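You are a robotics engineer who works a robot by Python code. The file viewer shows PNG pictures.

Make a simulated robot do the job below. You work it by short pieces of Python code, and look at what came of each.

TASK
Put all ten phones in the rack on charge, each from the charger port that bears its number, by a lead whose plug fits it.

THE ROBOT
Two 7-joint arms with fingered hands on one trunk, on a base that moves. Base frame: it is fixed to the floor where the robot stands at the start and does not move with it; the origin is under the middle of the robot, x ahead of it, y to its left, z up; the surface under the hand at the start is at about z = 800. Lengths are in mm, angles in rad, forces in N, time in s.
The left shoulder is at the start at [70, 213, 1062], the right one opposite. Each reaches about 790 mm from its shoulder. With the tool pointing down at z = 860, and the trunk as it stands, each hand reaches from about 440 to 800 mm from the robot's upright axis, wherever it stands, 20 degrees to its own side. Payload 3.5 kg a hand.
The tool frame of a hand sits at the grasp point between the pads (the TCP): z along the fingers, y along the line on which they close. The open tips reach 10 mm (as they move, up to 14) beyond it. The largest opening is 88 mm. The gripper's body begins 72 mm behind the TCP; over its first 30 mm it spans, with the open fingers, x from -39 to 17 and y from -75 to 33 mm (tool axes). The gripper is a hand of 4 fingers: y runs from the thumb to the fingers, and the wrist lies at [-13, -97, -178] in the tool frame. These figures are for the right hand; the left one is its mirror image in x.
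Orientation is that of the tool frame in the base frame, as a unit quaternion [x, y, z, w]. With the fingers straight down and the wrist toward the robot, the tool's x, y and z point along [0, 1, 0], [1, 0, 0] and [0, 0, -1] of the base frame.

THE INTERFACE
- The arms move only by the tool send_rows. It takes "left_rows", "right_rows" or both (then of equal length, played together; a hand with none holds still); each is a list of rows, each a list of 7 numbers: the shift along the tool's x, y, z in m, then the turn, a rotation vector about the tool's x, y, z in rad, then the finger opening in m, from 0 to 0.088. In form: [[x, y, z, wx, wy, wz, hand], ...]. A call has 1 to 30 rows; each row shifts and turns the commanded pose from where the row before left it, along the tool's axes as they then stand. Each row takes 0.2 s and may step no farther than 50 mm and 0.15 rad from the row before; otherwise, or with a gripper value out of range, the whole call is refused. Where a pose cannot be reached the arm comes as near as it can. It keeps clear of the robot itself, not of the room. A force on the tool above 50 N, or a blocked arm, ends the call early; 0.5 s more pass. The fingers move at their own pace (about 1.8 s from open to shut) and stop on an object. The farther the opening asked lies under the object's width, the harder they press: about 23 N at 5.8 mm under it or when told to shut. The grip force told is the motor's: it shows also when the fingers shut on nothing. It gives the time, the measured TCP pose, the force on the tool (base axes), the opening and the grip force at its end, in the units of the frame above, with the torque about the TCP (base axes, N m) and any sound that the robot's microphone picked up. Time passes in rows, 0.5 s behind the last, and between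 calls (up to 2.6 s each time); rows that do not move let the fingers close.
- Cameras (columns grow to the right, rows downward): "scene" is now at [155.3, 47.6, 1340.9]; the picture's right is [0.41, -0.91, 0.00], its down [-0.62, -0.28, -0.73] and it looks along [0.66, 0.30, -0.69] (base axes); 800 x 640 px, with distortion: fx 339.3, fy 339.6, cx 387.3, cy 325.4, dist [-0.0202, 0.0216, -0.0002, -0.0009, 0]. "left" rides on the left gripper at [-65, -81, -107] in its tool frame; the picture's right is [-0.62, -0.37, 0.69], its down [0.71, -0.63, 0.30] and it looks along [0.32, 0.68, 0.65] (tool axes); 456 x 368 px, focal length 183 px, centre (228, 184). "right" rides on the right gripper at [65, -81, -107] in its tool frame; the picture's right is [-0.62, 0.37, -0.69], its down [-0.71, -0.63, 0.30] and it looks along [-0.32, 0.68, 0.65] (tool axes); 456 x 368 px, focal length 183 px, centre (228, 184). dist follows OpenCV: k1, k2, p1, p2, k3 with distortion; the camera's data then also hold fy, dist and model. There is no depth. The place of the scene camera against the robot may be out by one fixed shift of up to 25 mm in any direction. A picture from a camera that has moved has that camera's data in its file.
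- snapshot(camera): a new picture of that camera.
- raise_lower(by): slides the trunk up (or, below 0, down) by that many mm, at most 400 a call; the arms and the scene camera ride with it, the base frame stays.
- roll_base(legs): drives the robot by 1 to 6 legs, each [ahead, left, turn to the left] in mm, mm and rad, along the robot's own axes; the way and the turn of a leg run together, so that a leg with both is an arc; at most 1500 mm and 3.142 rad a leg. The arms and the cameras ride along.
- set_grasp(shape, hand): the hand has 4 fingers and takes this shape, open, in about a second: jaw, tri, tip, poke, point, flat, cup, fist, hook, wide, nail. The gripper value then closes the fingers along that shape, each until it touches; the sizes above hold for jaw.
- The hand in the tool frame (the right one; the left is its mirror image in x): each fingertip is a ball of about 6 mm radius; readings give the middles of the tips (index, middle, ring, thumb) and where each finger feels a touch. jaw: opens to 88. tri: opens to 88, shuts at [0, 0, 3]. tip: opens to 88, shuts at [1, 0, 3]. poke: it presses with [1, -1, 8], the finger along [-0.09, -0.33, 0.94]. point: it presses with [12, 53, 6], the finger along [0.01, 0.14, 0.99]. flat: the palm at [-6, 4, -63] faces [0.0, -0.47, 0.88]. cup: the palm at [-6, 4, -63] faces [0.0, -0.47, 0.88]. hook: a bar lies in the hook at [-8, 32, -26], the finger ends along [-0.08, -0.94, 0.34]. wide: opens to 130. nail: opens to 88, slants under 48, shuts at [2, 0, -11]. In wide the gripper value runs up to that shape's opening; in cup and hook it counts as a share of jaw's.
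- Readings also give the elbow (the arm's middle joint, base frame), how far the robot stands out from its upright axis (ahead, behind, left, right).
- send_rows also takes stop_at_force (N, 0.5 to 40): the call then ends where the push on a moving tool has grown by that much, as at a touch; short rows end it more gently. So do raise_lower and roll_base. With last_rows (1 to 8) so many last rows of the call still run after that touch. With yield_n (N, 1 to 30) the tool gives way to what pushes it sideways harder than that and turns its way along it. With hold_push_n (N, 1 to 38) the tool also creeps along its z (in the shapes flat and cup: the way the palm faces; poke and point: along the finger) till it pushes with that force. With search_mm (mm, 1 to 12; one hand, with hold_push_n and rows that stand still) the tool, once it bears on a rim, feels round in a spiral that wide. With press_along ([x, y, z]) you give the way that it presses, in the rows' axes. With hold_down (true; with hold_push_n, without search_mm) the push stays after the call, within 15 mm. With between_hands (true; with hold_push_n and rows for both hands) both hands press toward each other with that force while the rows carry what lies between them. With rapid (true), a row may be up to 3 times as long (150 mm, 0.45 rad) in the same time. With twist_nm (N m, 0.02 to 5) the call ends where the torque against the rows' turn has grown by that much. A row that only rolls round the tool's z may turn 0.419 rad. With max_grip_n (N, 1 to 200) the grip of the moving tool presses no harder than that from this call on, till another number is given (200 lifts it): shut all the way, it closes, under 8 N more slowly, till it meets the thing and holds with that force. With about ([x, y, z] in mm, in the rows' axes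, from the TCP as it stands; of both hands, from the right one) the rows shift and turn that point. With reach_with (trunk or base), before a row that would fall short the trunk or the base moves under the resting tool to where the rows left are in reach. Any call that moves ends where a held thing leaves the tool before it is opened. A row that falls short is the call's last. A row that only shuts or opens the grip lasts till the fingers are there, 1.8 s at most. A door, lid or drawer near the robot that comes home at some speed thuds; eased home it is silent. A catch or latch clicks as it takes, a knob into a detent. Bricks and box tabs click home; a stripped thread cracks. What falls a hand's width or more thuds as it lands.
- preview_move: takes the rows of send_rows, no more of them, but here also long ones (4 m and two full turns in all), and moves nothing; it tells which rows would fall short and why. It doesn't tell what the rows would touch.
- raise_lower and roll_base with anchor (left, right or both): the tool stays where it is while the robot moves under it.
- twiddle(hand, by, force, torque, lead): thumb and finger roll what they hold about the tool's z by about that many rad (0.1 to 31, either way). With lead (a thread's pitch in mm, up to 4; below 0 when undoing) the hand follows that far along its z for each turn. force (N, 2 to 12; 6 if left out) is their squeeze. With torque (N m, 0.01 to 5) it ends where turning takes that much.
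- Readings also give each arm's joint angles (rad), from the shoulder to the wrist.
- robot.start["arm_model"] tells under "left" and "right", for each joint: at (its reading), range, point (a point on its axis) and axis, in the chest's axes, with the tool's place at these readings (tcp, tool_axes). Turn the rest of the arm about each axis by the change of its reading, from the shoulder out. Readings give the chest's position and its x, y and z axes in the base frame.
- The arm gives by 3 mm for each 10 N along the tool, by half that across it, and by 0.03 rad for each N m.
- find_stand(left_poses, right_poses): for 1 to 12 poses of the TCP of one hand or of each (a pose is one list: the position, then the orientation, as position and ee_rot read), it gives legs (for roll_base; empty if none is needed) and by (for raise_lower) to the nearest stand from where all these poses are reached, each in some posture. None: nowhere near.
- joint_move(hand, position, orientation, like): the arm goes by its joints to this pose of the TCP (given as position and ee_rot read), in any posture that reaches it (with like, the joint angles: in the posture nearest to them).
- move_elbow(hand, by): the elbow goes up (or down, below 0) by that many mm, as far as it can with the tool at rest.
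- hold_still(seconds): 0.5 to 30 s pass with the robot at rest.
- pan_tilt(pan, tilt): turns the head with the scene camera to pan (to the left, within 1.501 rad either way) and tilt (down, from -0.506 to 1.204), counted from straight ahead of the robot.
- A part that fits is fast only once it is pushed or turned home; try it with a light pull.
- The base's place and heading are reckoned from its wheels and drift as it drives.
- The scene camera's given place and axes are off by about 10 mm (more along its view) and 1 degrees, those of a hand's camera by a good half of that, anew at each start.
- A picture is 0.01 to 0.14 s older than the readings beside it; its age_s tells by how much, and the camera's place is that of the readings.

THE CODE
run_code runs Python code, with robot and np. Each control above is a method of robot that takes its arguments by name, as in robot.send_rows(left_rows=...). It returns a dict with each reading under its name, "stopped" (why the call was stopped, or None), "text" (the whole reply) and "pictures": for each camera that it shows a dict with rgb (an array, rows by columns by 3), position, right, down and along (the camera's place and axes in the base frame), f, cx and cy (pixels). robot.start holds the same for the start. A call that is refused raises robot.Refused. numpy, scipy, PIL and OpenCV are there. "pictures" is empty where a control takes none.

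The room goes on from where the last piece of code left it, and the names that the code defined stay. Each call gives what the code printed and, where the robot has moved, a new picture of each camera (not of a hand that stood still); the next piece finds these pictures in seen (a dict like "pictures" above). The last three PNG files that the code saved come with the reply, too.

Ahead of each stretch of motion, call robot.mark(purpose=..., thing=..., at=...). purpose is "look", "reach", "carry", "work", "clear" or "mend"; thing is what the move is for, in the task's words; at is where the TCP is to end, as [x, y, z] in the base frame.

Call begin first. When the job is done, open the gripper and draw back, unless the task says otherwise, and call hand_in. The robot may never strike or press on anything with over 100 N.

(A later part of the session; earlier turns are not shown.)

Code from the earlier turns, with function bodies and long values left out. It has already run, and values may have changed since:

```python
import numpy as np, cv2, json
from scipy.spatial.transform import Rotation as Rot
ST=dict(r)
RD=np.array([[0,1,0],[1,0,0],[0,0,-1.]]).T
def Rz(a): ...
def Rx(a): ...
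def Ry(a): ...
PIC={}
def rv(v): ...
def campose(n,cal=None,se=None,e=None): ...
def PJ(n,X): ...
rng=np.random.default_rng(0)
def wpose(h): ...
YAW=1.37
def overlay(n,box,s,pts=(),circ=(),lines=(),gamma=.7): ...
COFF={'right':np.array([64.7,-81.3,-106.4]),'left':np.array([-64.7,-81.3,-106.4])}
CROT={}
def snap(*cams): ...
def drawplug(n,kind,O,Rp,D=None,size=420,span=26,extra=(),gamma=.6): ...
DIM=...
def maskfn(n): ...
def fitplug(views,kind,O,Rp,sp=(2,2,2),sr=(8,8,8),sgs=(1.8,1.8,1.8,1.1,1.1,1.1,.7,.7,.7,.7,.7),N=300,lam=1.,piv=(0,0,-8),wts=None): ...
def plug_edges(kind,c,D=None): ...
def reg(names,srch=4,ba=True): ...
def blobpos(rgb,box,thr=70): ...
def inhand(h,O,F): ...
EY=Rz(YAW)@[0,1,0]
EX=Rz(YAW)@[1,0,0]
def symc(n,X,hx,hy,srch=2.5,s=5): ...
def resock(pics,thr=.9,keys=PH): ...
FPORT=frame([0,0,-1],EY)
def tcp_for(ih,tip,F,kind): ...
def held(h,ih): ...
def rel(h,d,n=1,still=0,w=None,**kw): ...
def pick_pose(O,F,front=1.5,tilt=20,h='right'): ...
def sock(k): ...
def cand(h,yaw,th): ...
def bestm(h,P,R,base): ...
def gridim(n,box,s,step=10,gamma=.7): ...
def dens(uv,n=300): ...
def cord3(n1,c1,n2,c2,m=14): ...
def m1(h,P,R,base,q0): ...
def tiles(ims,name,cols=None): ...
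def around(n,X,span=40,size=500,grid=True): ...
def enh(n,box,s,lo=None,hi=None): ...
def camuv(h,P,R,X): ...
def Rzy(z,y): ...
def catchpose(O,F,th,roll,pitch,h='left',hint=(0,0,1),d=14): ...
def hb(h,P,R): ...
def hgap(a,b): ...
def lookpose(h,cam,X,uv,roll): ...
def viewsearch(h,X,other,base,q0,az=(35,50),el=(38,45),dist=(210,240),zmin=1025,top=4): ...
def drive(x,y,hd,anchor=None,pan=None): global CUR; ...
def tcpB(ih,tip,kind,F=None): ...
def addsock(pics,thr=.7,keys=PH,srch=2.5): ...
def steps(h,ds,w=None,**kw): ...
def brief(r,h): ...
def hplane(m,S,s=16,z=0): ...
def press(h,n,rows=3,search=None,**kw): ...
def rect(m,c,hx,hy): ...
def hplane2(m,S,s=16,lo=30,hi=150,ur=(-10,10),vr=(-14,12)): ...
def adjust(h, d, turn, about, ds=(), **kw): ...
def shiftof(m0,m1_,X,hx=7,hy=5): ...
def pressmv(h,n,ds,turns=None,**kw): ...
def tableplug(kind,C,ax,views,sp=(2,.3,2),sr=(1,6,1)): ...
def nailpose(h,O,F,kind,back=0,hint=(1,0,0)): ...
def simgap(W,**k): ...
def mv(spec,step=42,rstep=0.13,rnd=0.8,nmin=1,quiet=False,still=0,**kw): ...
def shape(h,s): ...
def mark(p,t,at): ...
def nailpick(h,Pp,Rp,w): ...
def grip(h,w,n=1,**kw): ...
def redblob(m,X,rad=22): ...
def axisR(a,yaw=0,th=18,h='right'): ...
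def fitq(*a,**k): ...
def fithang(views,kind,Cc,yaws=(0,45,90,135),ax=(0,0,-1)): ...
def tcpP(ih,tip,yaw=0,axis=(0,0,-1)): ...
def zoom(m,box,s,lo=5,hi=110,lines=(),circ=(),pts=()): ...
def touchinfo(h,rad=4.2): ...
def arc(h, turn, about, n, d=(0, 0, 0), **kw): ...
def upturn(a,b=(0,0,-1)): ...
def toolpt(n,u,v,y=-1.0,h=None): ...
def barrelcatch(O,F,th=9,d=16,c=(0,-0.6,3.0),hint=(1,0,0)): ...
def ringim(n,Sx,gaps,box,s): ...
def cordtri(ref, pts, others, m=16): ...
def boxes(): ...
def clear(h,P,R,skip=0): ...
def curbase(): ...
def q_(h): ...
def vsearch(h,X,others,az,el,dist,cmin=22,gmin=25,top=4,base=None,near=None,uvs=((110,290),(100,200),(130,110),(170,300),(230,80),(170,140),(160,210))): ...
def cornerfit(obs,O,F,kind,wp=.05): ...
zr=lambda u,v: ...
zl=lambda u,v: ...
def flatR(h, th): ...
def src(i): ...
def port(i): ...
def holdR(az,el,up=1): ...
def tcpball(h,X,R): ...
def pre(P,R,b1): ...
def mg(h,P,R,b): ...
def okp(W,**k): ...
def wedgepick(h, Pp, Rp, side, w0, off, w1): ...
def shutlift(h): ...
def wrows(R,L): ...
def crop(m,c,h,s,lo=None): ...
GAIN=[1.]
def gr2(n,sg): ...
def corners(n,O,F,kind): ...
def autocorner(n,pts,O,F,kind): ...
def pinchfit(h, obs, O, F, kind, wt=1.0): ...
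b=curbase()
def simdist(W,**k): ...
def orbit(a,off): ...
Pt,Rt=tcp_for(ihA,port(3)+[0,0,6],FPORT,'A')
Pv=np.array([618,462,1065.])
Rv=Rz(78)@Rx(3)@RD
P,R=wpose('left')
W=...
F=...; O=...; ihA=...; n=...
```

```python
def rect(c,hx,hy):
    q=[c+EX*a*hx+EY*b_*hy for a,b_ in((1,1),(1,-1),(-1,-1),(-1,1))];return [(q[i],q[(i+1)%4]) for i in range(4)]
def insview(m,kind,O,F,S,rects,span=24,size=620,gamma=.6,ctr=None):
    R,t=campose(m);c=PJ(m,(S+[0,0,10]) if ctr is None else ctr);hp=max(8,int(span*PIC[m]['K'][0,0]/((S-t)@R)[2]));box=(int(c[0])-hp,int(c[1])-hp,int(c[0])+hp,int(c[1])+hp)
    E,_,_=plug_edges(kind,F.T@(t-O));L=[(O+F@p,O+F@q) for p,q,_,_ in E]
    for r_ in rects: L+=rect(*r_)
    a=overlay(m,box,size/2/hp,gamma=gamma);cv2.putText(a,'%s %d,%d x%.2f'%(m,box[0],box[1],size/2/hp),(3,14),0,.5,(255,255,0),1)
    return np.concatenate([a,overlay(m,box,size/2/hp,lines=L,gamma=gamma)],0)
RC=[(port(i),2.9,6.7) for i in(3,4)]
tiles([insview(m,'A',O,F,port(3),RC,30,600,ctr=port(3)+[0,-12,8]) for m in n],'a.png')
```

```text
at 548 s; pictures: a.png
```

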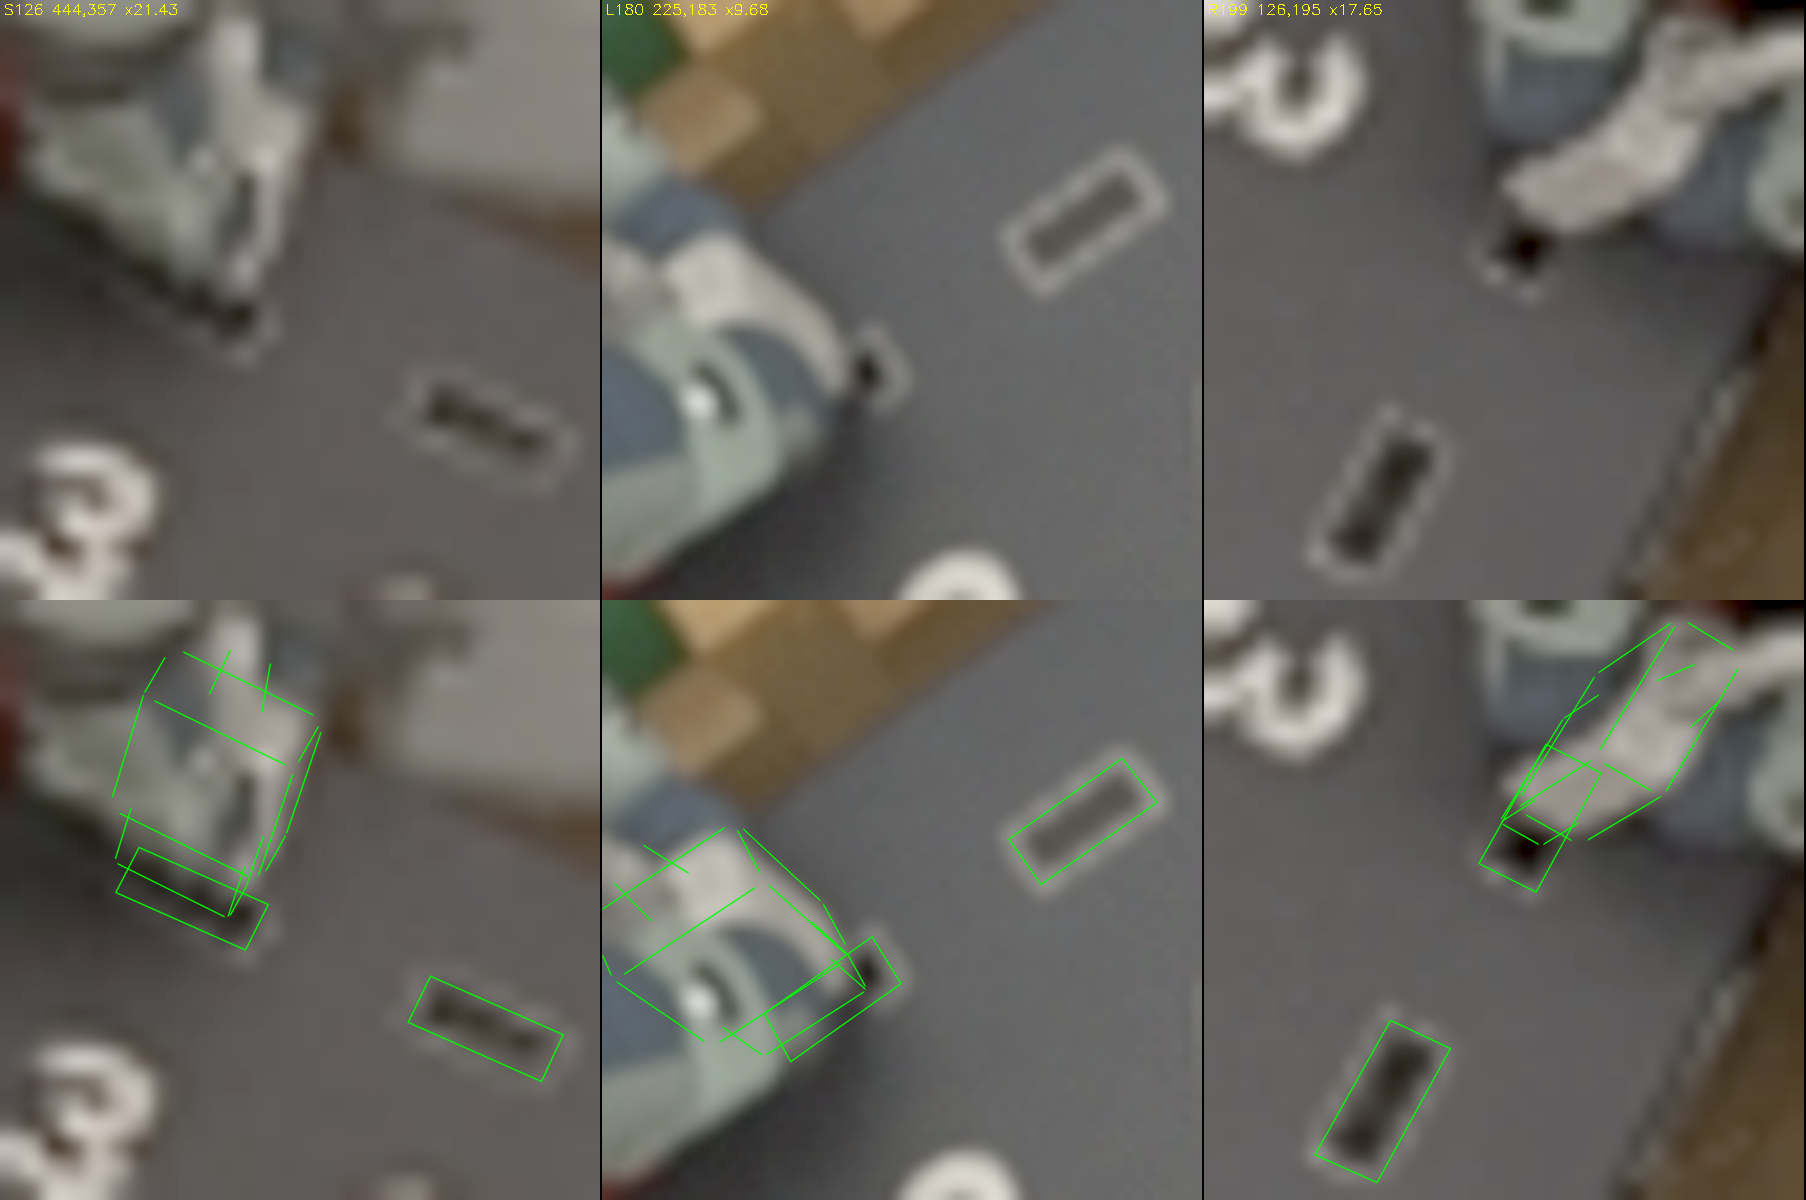

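```python
def multifit(views,kind,O,F,k=5,sp=(1.2,1.2,1.2),sr=(5,5,6),piv=(0,0,-12),S=None,**kw):
    res=[]
    for i in range(k):
        Q=rv(rng.normal(0,1,3)*np.radians(sr)*.6*(i>0));c=O+F@np.array(piv,float);res.append(fitq(views,kind,c+rng.normal(0,.6,3)*(i>0)+Q@(O-c),Q@F,sp=sp,sr=sr,piv=piv,**kw))
    res.sort(key=lambda r:-r[2])
    for o,f,s in res[:4]: print('%.1f'%s,'tip',(o+DIM[kind]['l']*f[:,2]-(0 if S is None else S)).round(1),'tilt',np.degrees(f[:2,2]).round(1),'yaw %.1f'%((np.degrees(np.arctan2(f[1,0],f[0,0]))-YAW+45)%90-45))
    return res[0][:2]
GAIN[0]=1.5;O,F=multifit(n,'A',O,F,S=port(3))
tiles([insview(m,'A',O,F,port(3),RC[:1],20,600,ctr=port(3)+[0,0,18]) for m in n],'a.png')
```

```text
88.0 tip [-1.2  1.3  6.1] tilt [-0.4  1.5] yaw -1.4
86.9 tip [-1.3  1.1  6.5] tilt [-0.3  1.2] yaw -3.9
85.4 tip [-1.4  1.5  6.3] tilt [-0.9  1.9] yaw -0.9
84.9 tip [-1.2  1.7  5.5] tilt [-1.1  2. ] yaw -0.0
at 548 s; pictures: a.png
```

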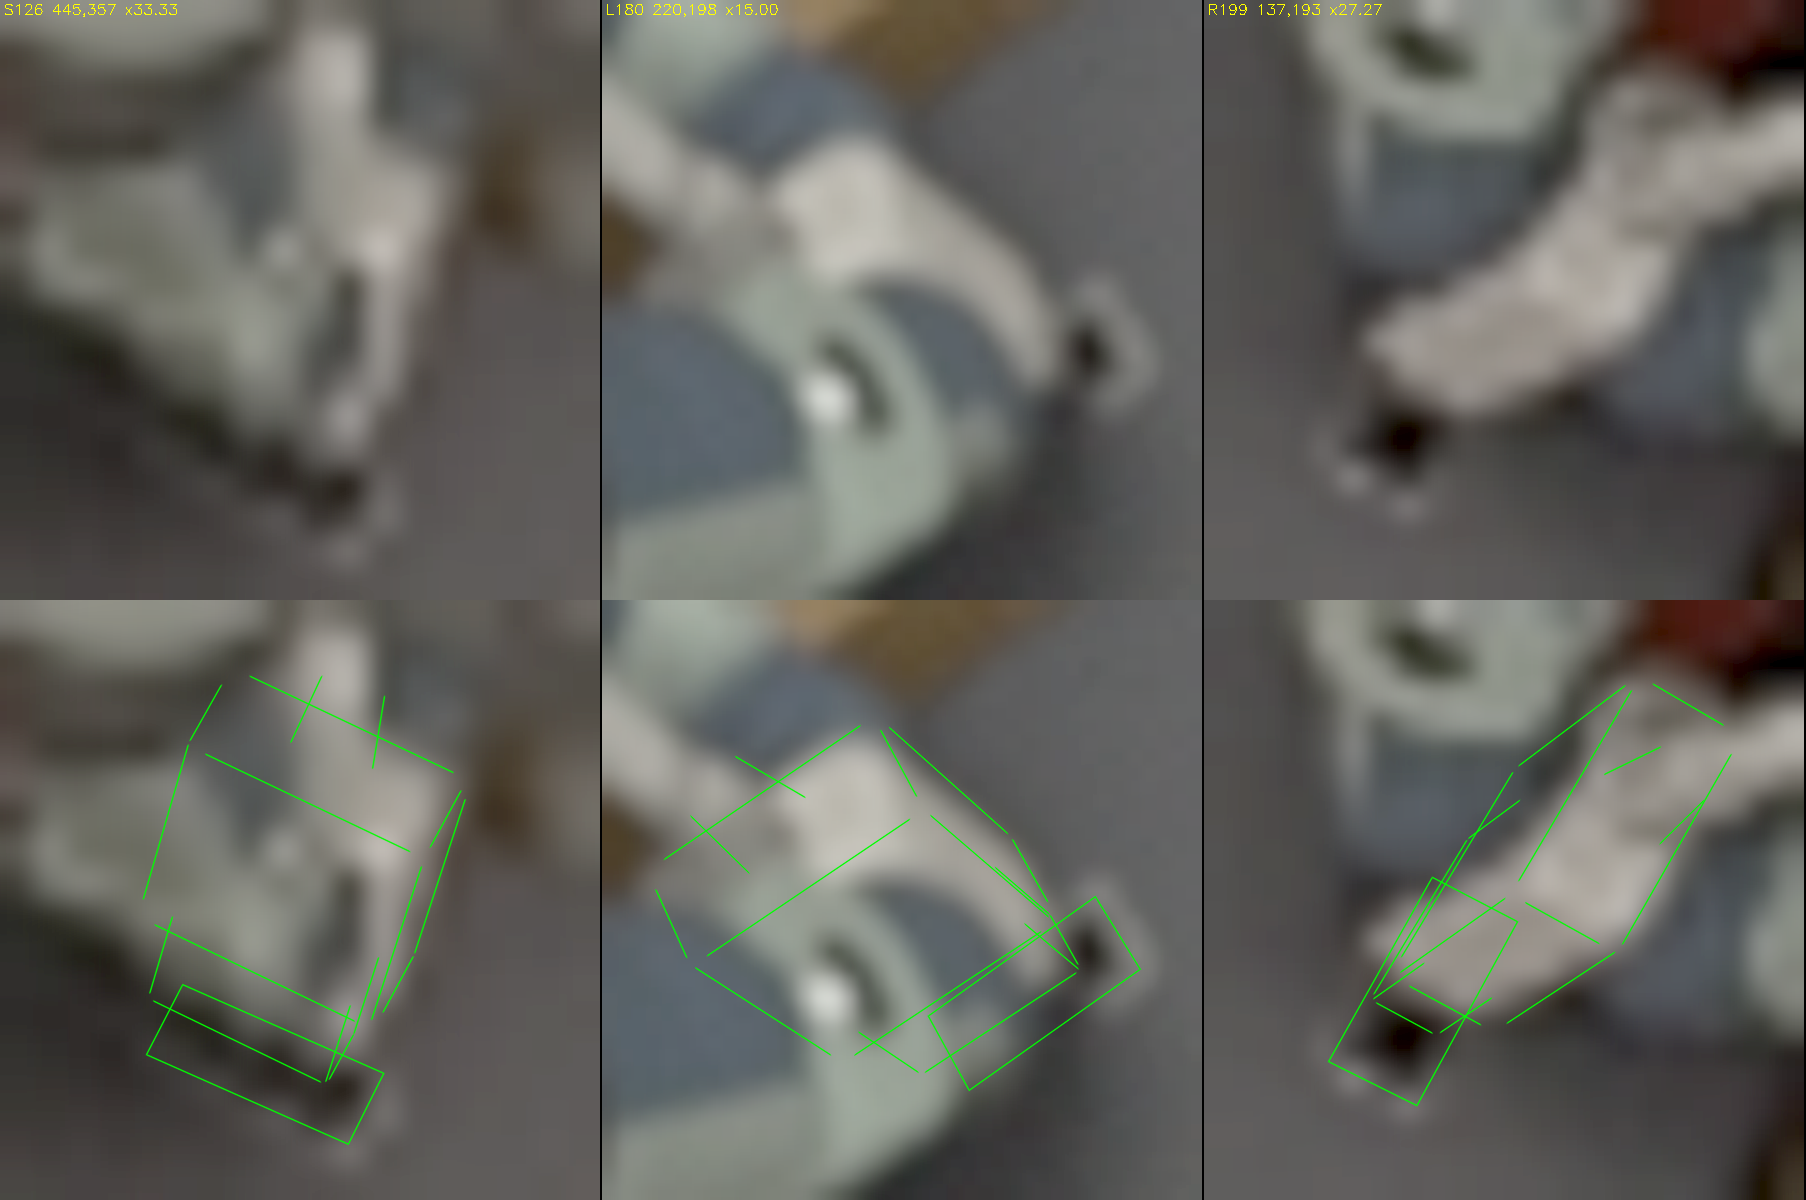

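```python
print(F.T)
obs=[('R199',(1,1,0),(142.8,205.5)),('R199',(1,-1,0),(146.8,208.2)),('R199',(1,-1,1),(152.8,205.3)),('R199',(1,1,1),(148.6,202.7)),('R199',(-1,1,1),(152.3,195.2)),
     ('L180',(1,-1,1),(238.2,207)),('L180',(1,-1,0),(248.2,215.2)),('L180',(1,1,0),(250.6,222))]
O2,F2=cornerfit(obs,O,F,'A',wp=.1);print('tip',O2+9.2*F2[:,2]-port(3),'tilt',np.degrees(F2[:2,2]),F2[:,0]);inhand('left',O2,F2)
tiles([insview(m,'A',O2,F2,port(3),RC[:1],20,600,ctr=port(3)+[0,0,18]) for m in n],'a.png')
```

```text
[[-0.   -1.   -0.03]
 [-1.    0.    0.01]
 [-0.01  0.03 -1.  ]]
rms 0.43
tip [-3.58  1.47  5.85] tilt [-3.93  0.14] [-0.02 -1.   -0.  ]
in hand left [ 3.56 -1.85 14.47] axis [0.28 0.   0.96] width [-0.96 -0.05  0.28]
at 548 s; pictures: a.png
```

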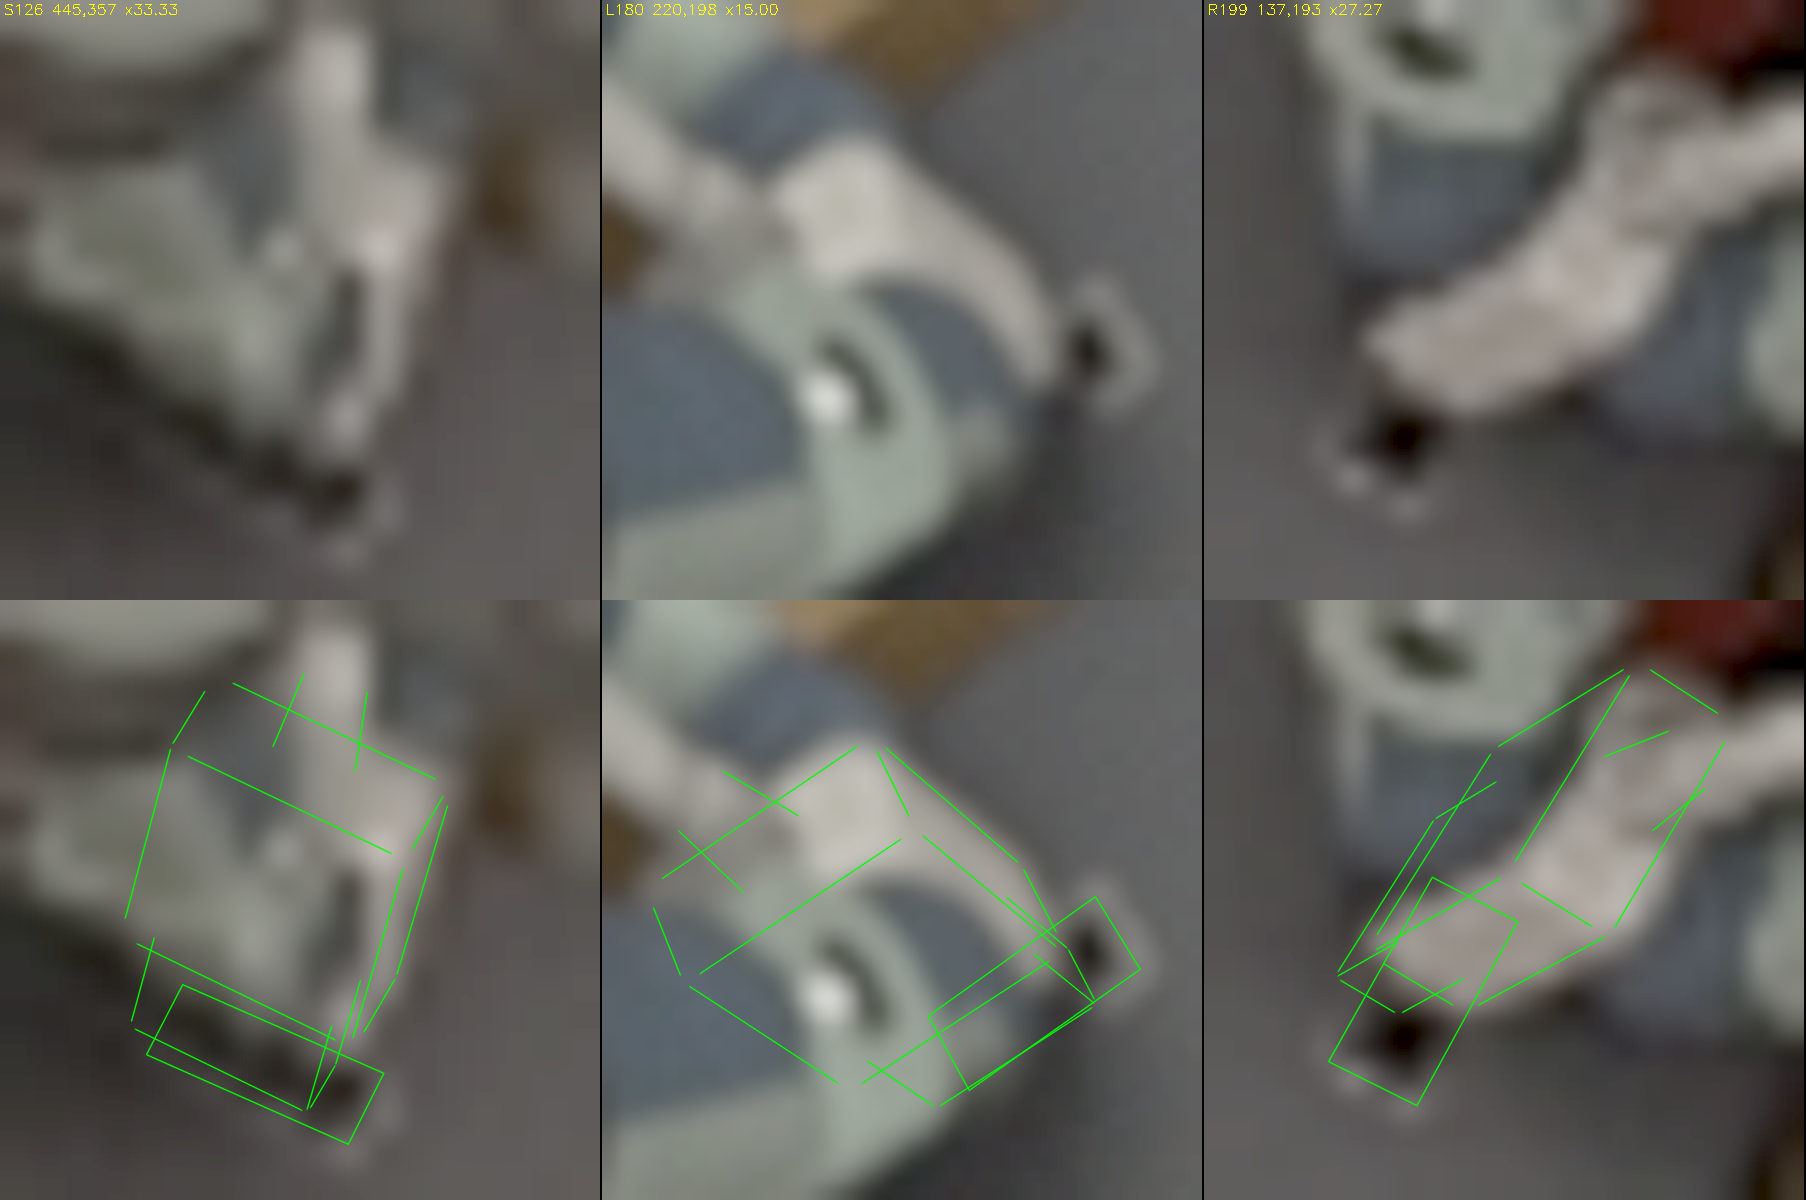

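```python
Om=.75*O2+.25*O;Fm=rv(.25*Rot.from_matrix(F@F2.T).as_rotvec())@F2;ihA=inhand('left',Om,Fm);tip=Om+9.2*Fm[:,2];d=port(3)+[0,0,2.5]-tip
mark('work','charger plug into port 3',wpose('left')[0]+d-[0,0,12])
r=adjust('left',d,upturn(Fm[:,2]),tip,[[0,0,0]])
n=snap('scene','left','right');reg(n);O,F=held('left',ihA);print('tip',O+9.2*F[:,2]-port(3),np.degrees(F[:2,2]))
tiles([insview(m,'A',O,F,port(3),RC[:1],20,600,ctr=port(3)+[0,0,15]) for m in n],'a.png')
```

```text
in hand left [ 3.43 -1.41 14.4 ] axis [0.28 0.02 0.96] width [-0.96 -0.05  0.28]
left [595.9 526.4 889.6] F [0.3, 0.0, 1.0] w 3.3 g 8.0 t 548.4  ['left_touch: [[-0.8, 2.9, 3.0], -, -, [-0.6, -4.4, 2.3]]']
   moved [ 1.38 -0.25 -2.38]
snap ['S127', 'L181', 'R200']
{'S127': (20, array([-0.4, -0.1,  0.1,  0.4, -2.2,  0.3])), 'L181': (9, array([ 0.5, -1.3, -0.3,  0.7,  0.3, -0.8])), 'R200': (9, array([-0.5,  0.3, -0.1, -0.2, -1.2, -0.7]))}
tip [-0.66  0.62  3.61] [0.3  0.05]
at 548 s; pictures: scene, left, a.png
```

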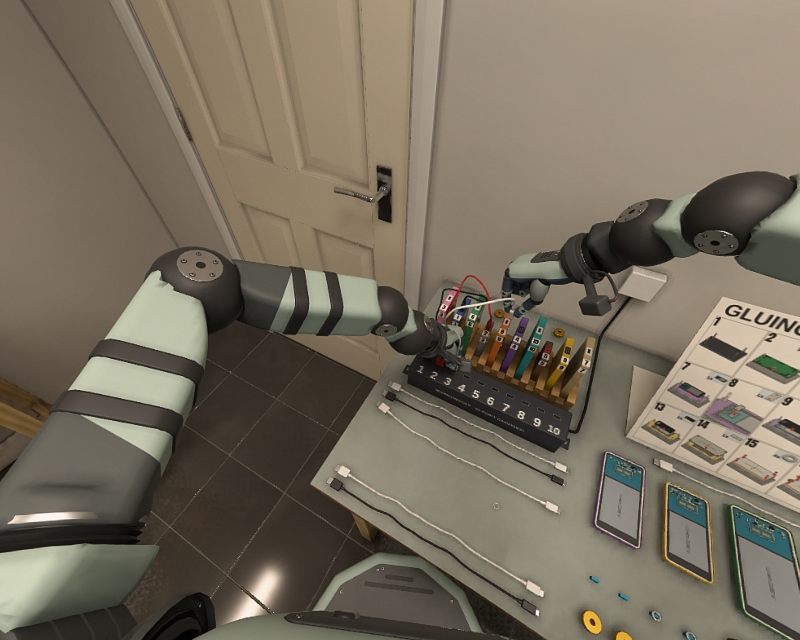

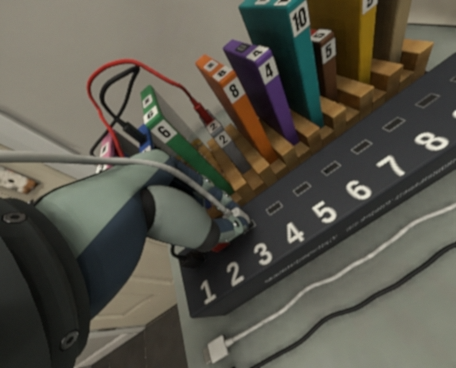

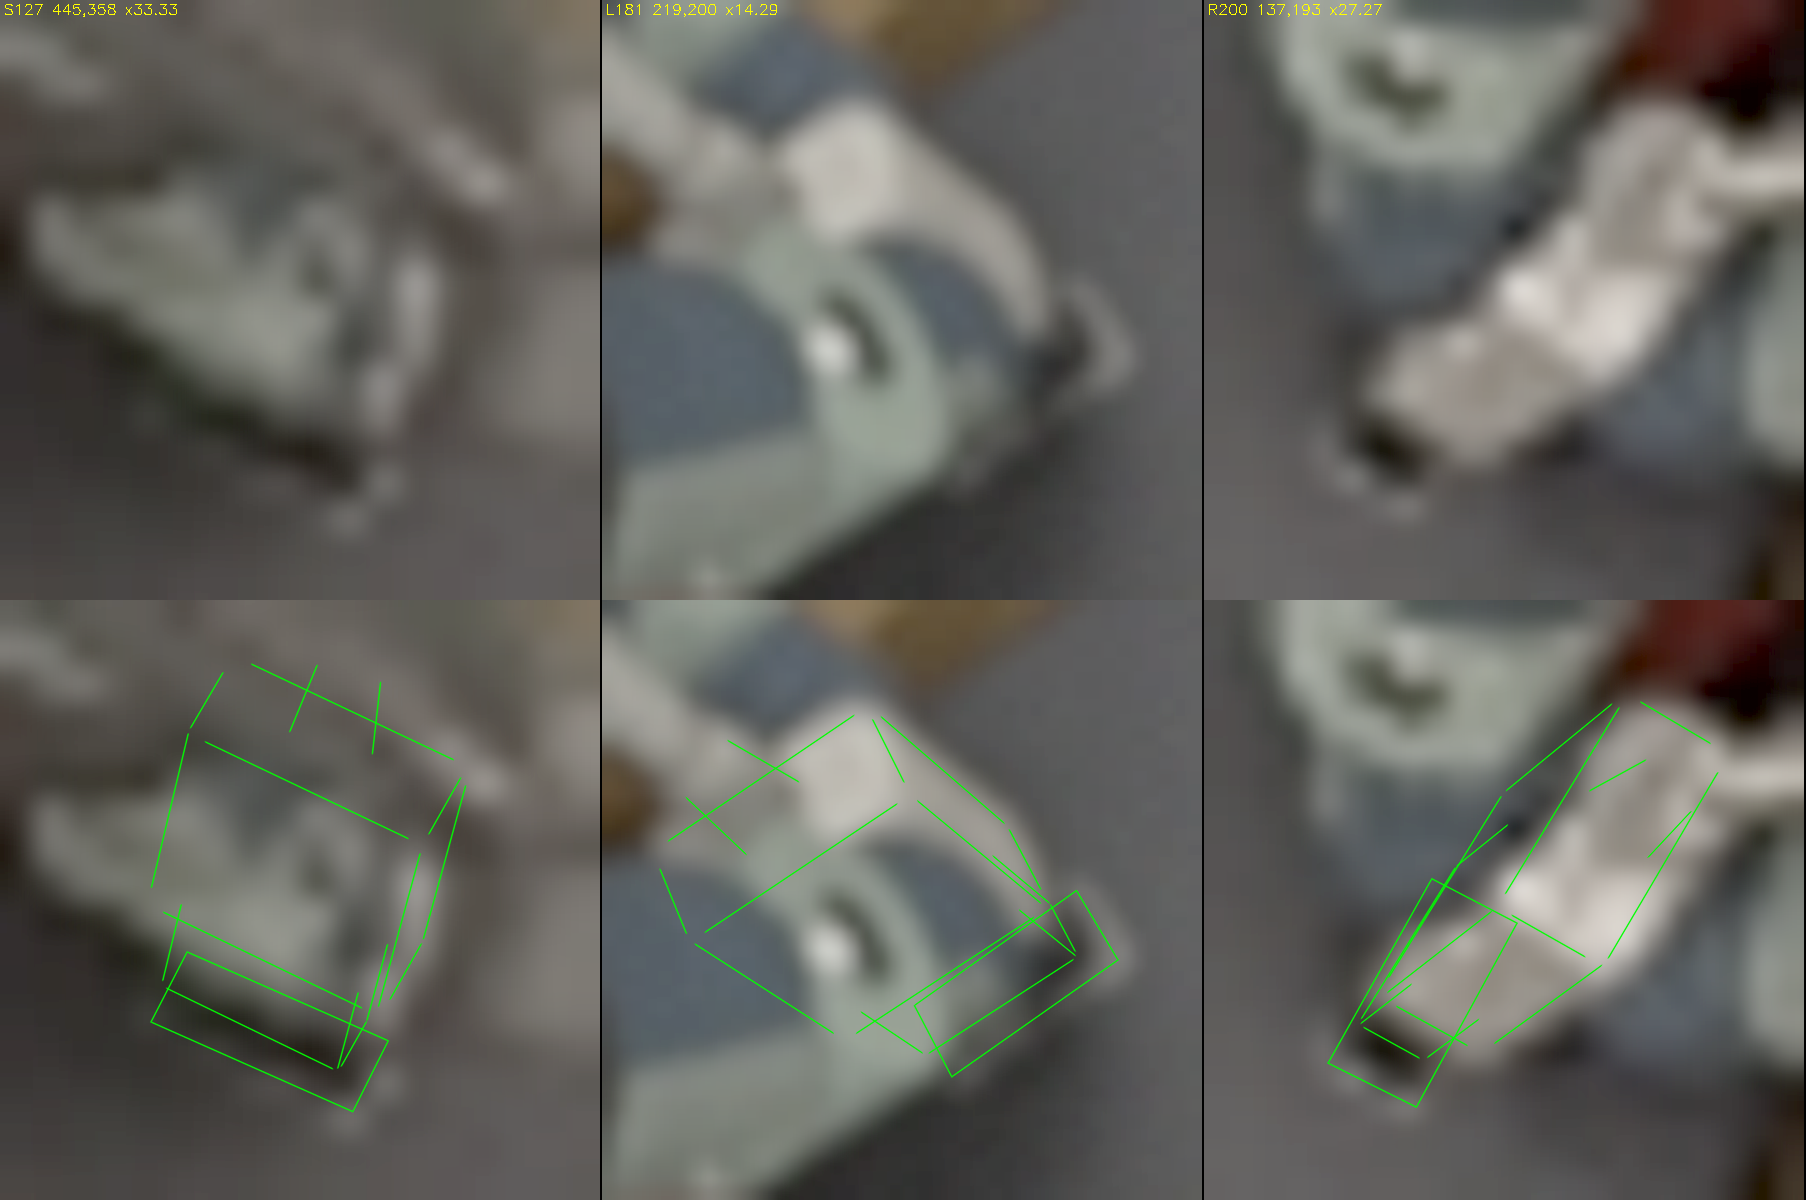

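```python
r=steps('left',[[.6,-.3,-1.5]]+[[0,0,-1.5]]*7,stop_at_force=3)
O,F=held('left',ihA);print('tip',O+9.2*F[:,2]-port(3),ST['left_fingertips'])
```

```text
left [597.6 526.2 885.3] F [-0.7, -1.1, 0.4] w 3.5 g 7.9 t 549.9 stopped in row 5 (left hand): the force on the tool changed by as much ['left_touch: [[-1.9, 2.4, 3.0], -, -, [-1.1, -5.6, 2.3]]']
   moved [ 2.06  0.21 -4.51]
tip [ 1.38  0.92 -0.9 ] [[-0.9, 5.8, 4.2], [6.5, -2.5, -49.3], [20.7, -4.1, -55.4], [-0.9, -10.1, 2.3]]
at 550 s; pictures: scene, left
```

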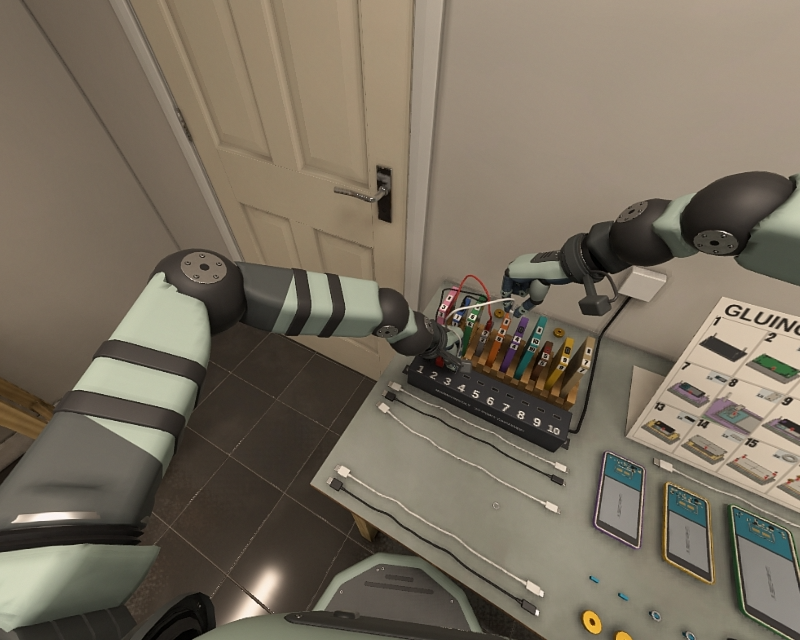

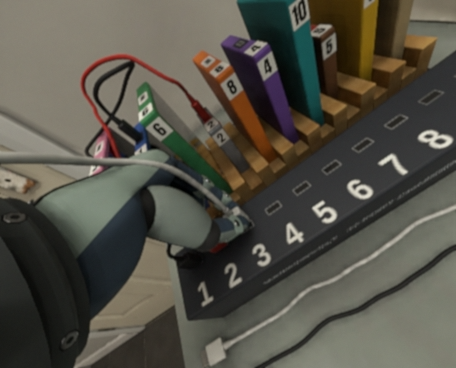

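```python
n=snap('scene','left','right');reg(n)
def heldcam(h,m,ih):
    # plug pose through the hand camera's registered pose
    Rc,t=campose(m);R=Rc@CROT[h].T;return t-R@COFF[h]+R@ih[0],R@ih[1]
def inhandcam(h,m,O,F):
    Rc,t=campose(m);R=Rc@CROT[h].T;P=t-R@COFF[h];return R.T@(O-P),R.T@F
ihc=inhandcam('left','L180',Om,Fm);print(ihc[0])
for m in('L181',n[1]): O,F=heldcam('left',m,ihc);print(m,'tip',O+9.2*F[:,2]-port(3),np.degrees(F[:2,2]))
tiles([insview(m,'A',O,F,port(3),RC[:1],20,600,ctr=port(3)+[0,0,12]) for m in n],'a.png')
```

```text
snap ['S128', 'L182', 'R201']
{'S128': (20, array([-0.4, -0.1,  0.1,  0.5, -2.3,  0.4])), 'L182': (9, array([ 0.3, -1.1, -0.1,  0.6,  0.2, -0.7])), 'R201': (10, array([-0.5,  0.5, -0. , -0.4, -1.1, -0.9]))}
[ 4.87  3.16 18.61]
L181 tip [-0.58 -0.05  3.89] [0.3  0.01]
L182 tip [ 0.97 -0.59 -0.26] [0.3  0.04]
at 550 s; pictures: a.png
```

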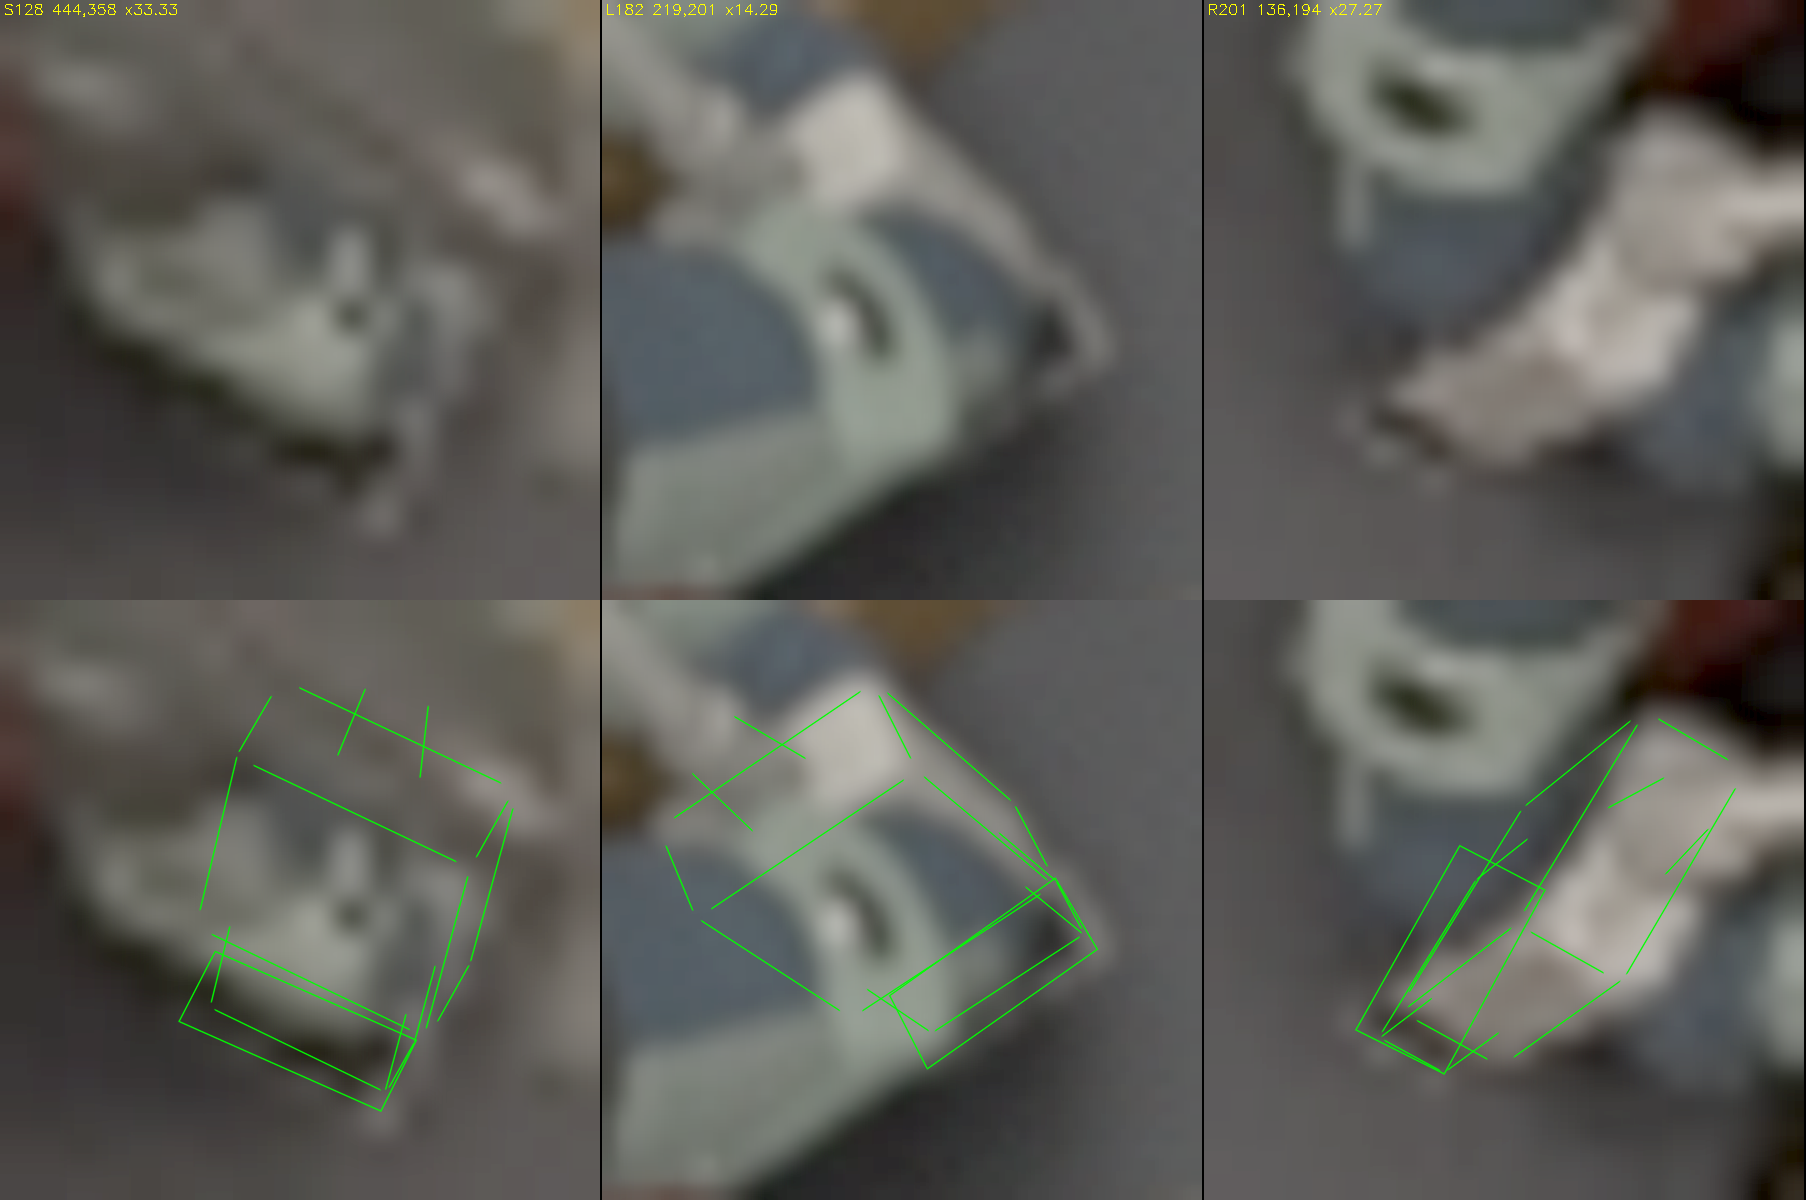

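```python
r=pressmv('left',5,[[-.6,.2,0],[-.5,.1,0]]+[[0,0,0]]*5)
n=snap('left');reg(n);O,F=heldcam('left',n[0],ihc);print('tip',O+9.2*F[:,2]-port(3),np.degrees(F[:2,2]),ST['left_fingertips'])
```

```text
left [597.7 525.5 884.6] F [2.0, -1.3, 5.2] w 3.5 g 8.0 t 551.5  ['left_mean force: [0.75, -0.52, 4.61]', 'left_touch: [[-0.8, 3.1, 3.2], -, -, [-1.2, -5.4, 1.4]]']
   moved [ 0.7   0.23 -1.17]
snap ['L183']
{'L183': (8, array([ 0.5, -0.5, -0.5,  0.1,  0.4, -0.8]))}
tip [ 0.45 -0.54 -0.91] [0.49 0.05] [[-0.9, 5.8, 4.2], [6.5, -2.5, -49.3], [20.7, -4.1, -55.4], [-0.9, -10.1, 2.3]]
at 552 s; pictures: scene
```

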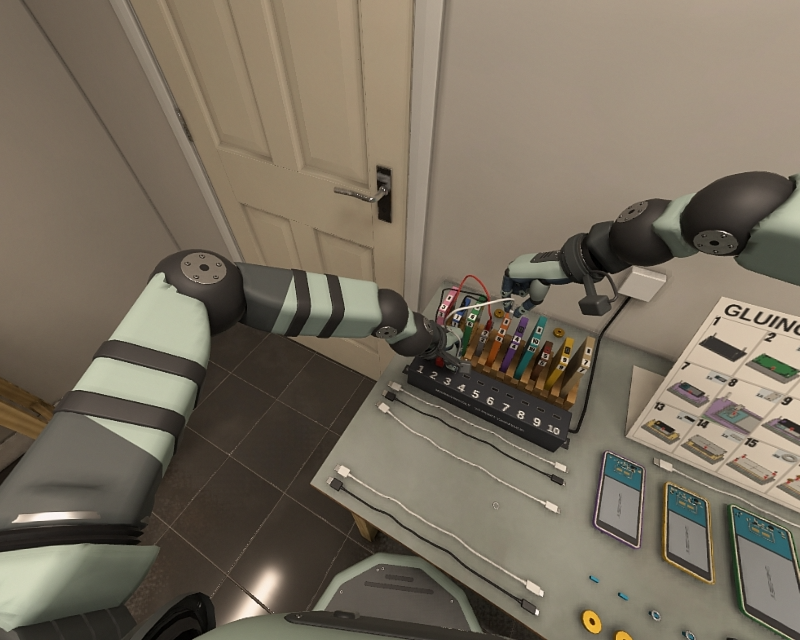

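```python
r=press('left',15,3,search=2,max_grip_n=15);print(ST['left_fingertips'])
n=snap('scene','left','right');reg(n);O,F=heldcam('left',n[1],ihc);print('tip',O+9.2*F[:,2]-port(3),np.degrees(F[:2,2]))
tiles([insview(m,'A',O,F,port(3),RC[:1],20,600,ctr=port(3)+[0,0,10]) for m in n],'a.png')
```

```text
left [598.6 524.6 881.1] F [-0.5, 0.2, 6.6] w 2.0 g 14.8 t 567.9  ['left_mean force: [-0.01, -0.74, 5.57]', 'left_touch: [[-1.7, 1.9, 2.7], -, -, [-0.7, -6.5, 2.6]]', 'the left tool went since the first touch: [1.0, -0.4, -4.0]']
   moved [ 1.47 -0.54 -4.15]
[[-0.6, 5.5, 3.2], [6.5, -2.5, -49.3], [20.7, -4.1, -55.4], [-1.3, -10.0, 2.2]]
snap ['S129', 'L184', 'R202']
{'S129': (20, array([-0.4, -0.1, -0. ,  0.5, -2.3,  0.5])), 'L184': (9, array([ 0.4, -0.4, -0.2,  0.4,  0.4,  0.1])), 'R202': (9, array([-0.5,  0.3, -0.3, -0.7, -0.8, -0.1]))}
tip [ 1.08 -1.09 -4.87] [-0.39 -0.3 ]
at 568 s; pictures: scene, left, a.png
```

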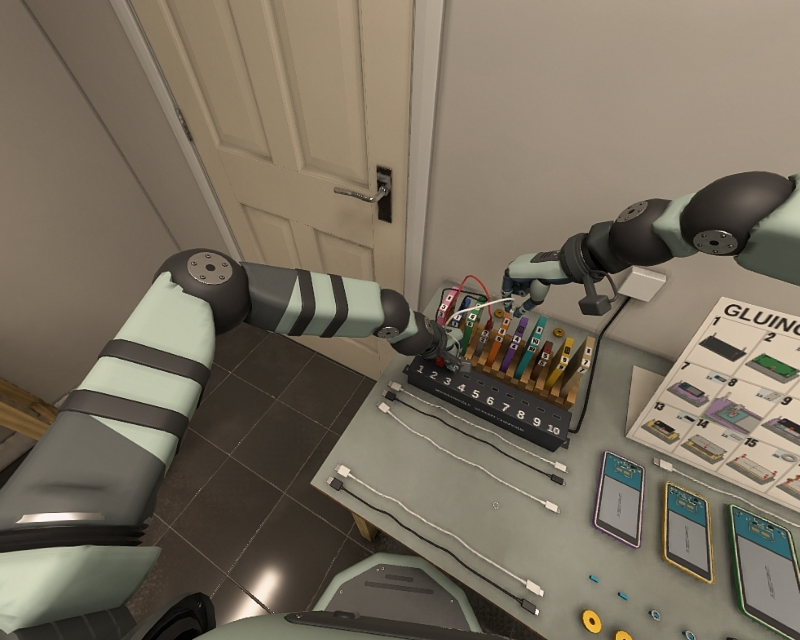

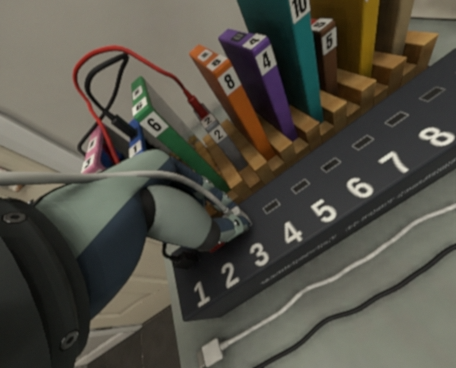

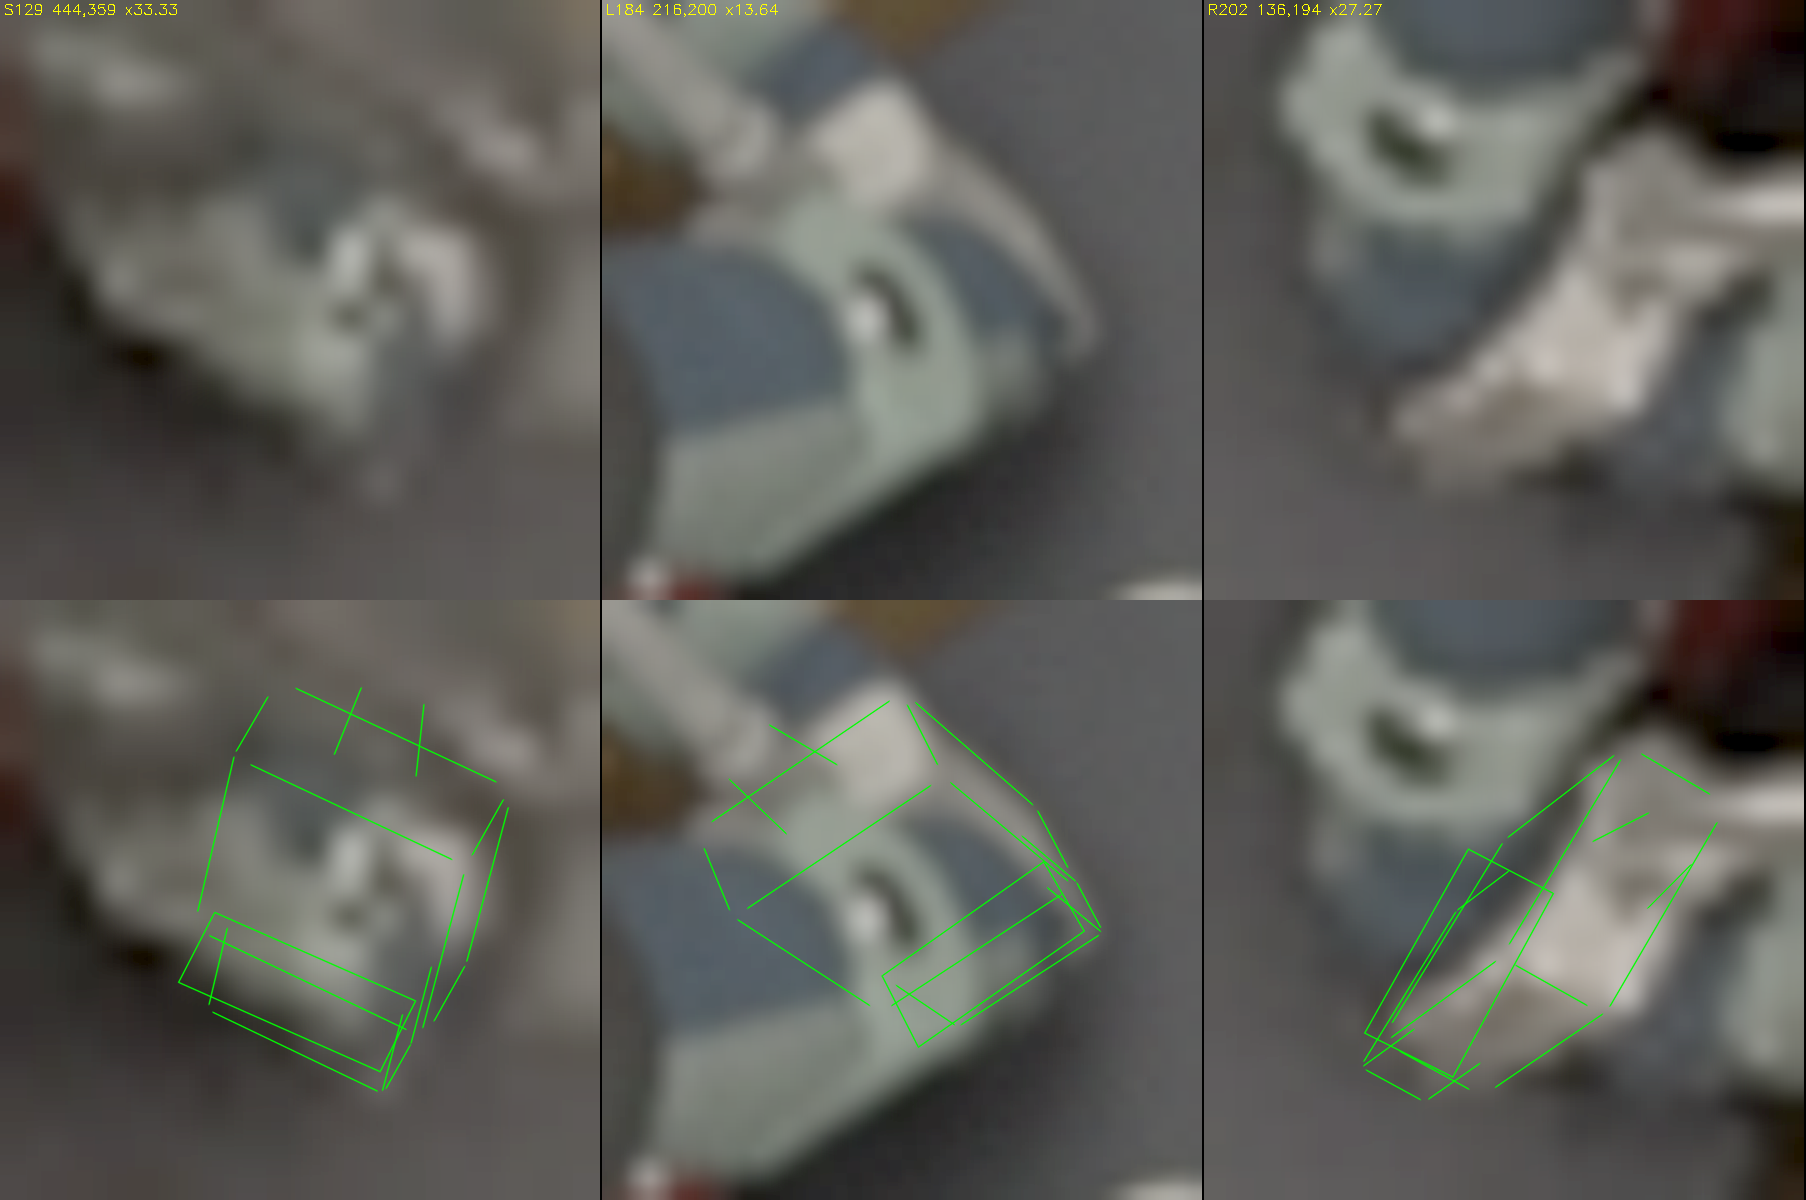

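```python
r=pressmv('left',17,[[-.5,.5,0]]+[[0,0,0]]*6,max_grip_n=18);print(ST['left_fingertips'])
n=snap('left');reg(n);O,F=heldcam('left',n[0],ihc);print('tip',O+9.2*F[:,2]-port(3),np.degrees(F[:2,2]))
```

```text
left [598.2 524.  879.4] F [-2.5, -1.9, 16.5] w 2.0 g 18.0 t 569.5  ['left_mean force: [-1.49, -1.61, 15.53]', 'left_touch: [[-1.2, 1.9, 3.4], -, -, [-0.3, -6.6, 2.4]]']
   moved [ 0.25 -0.53 -2.08]
[[-0.9, 3.8, 3.3], [6.5, -2.5, -49.3], [20.7, -4.1, -55.4], [-1.3, -10.0, 2.2]]
snap ['L185']
{'L185': (9, array([ 0.1, -0.4,  0. ,  0.4,  0.2, -0.1]))}
tip [ 1.5  -1.43 -6.84] [-0.22 -0.4 ]
at 570 s; pictures: scene
```

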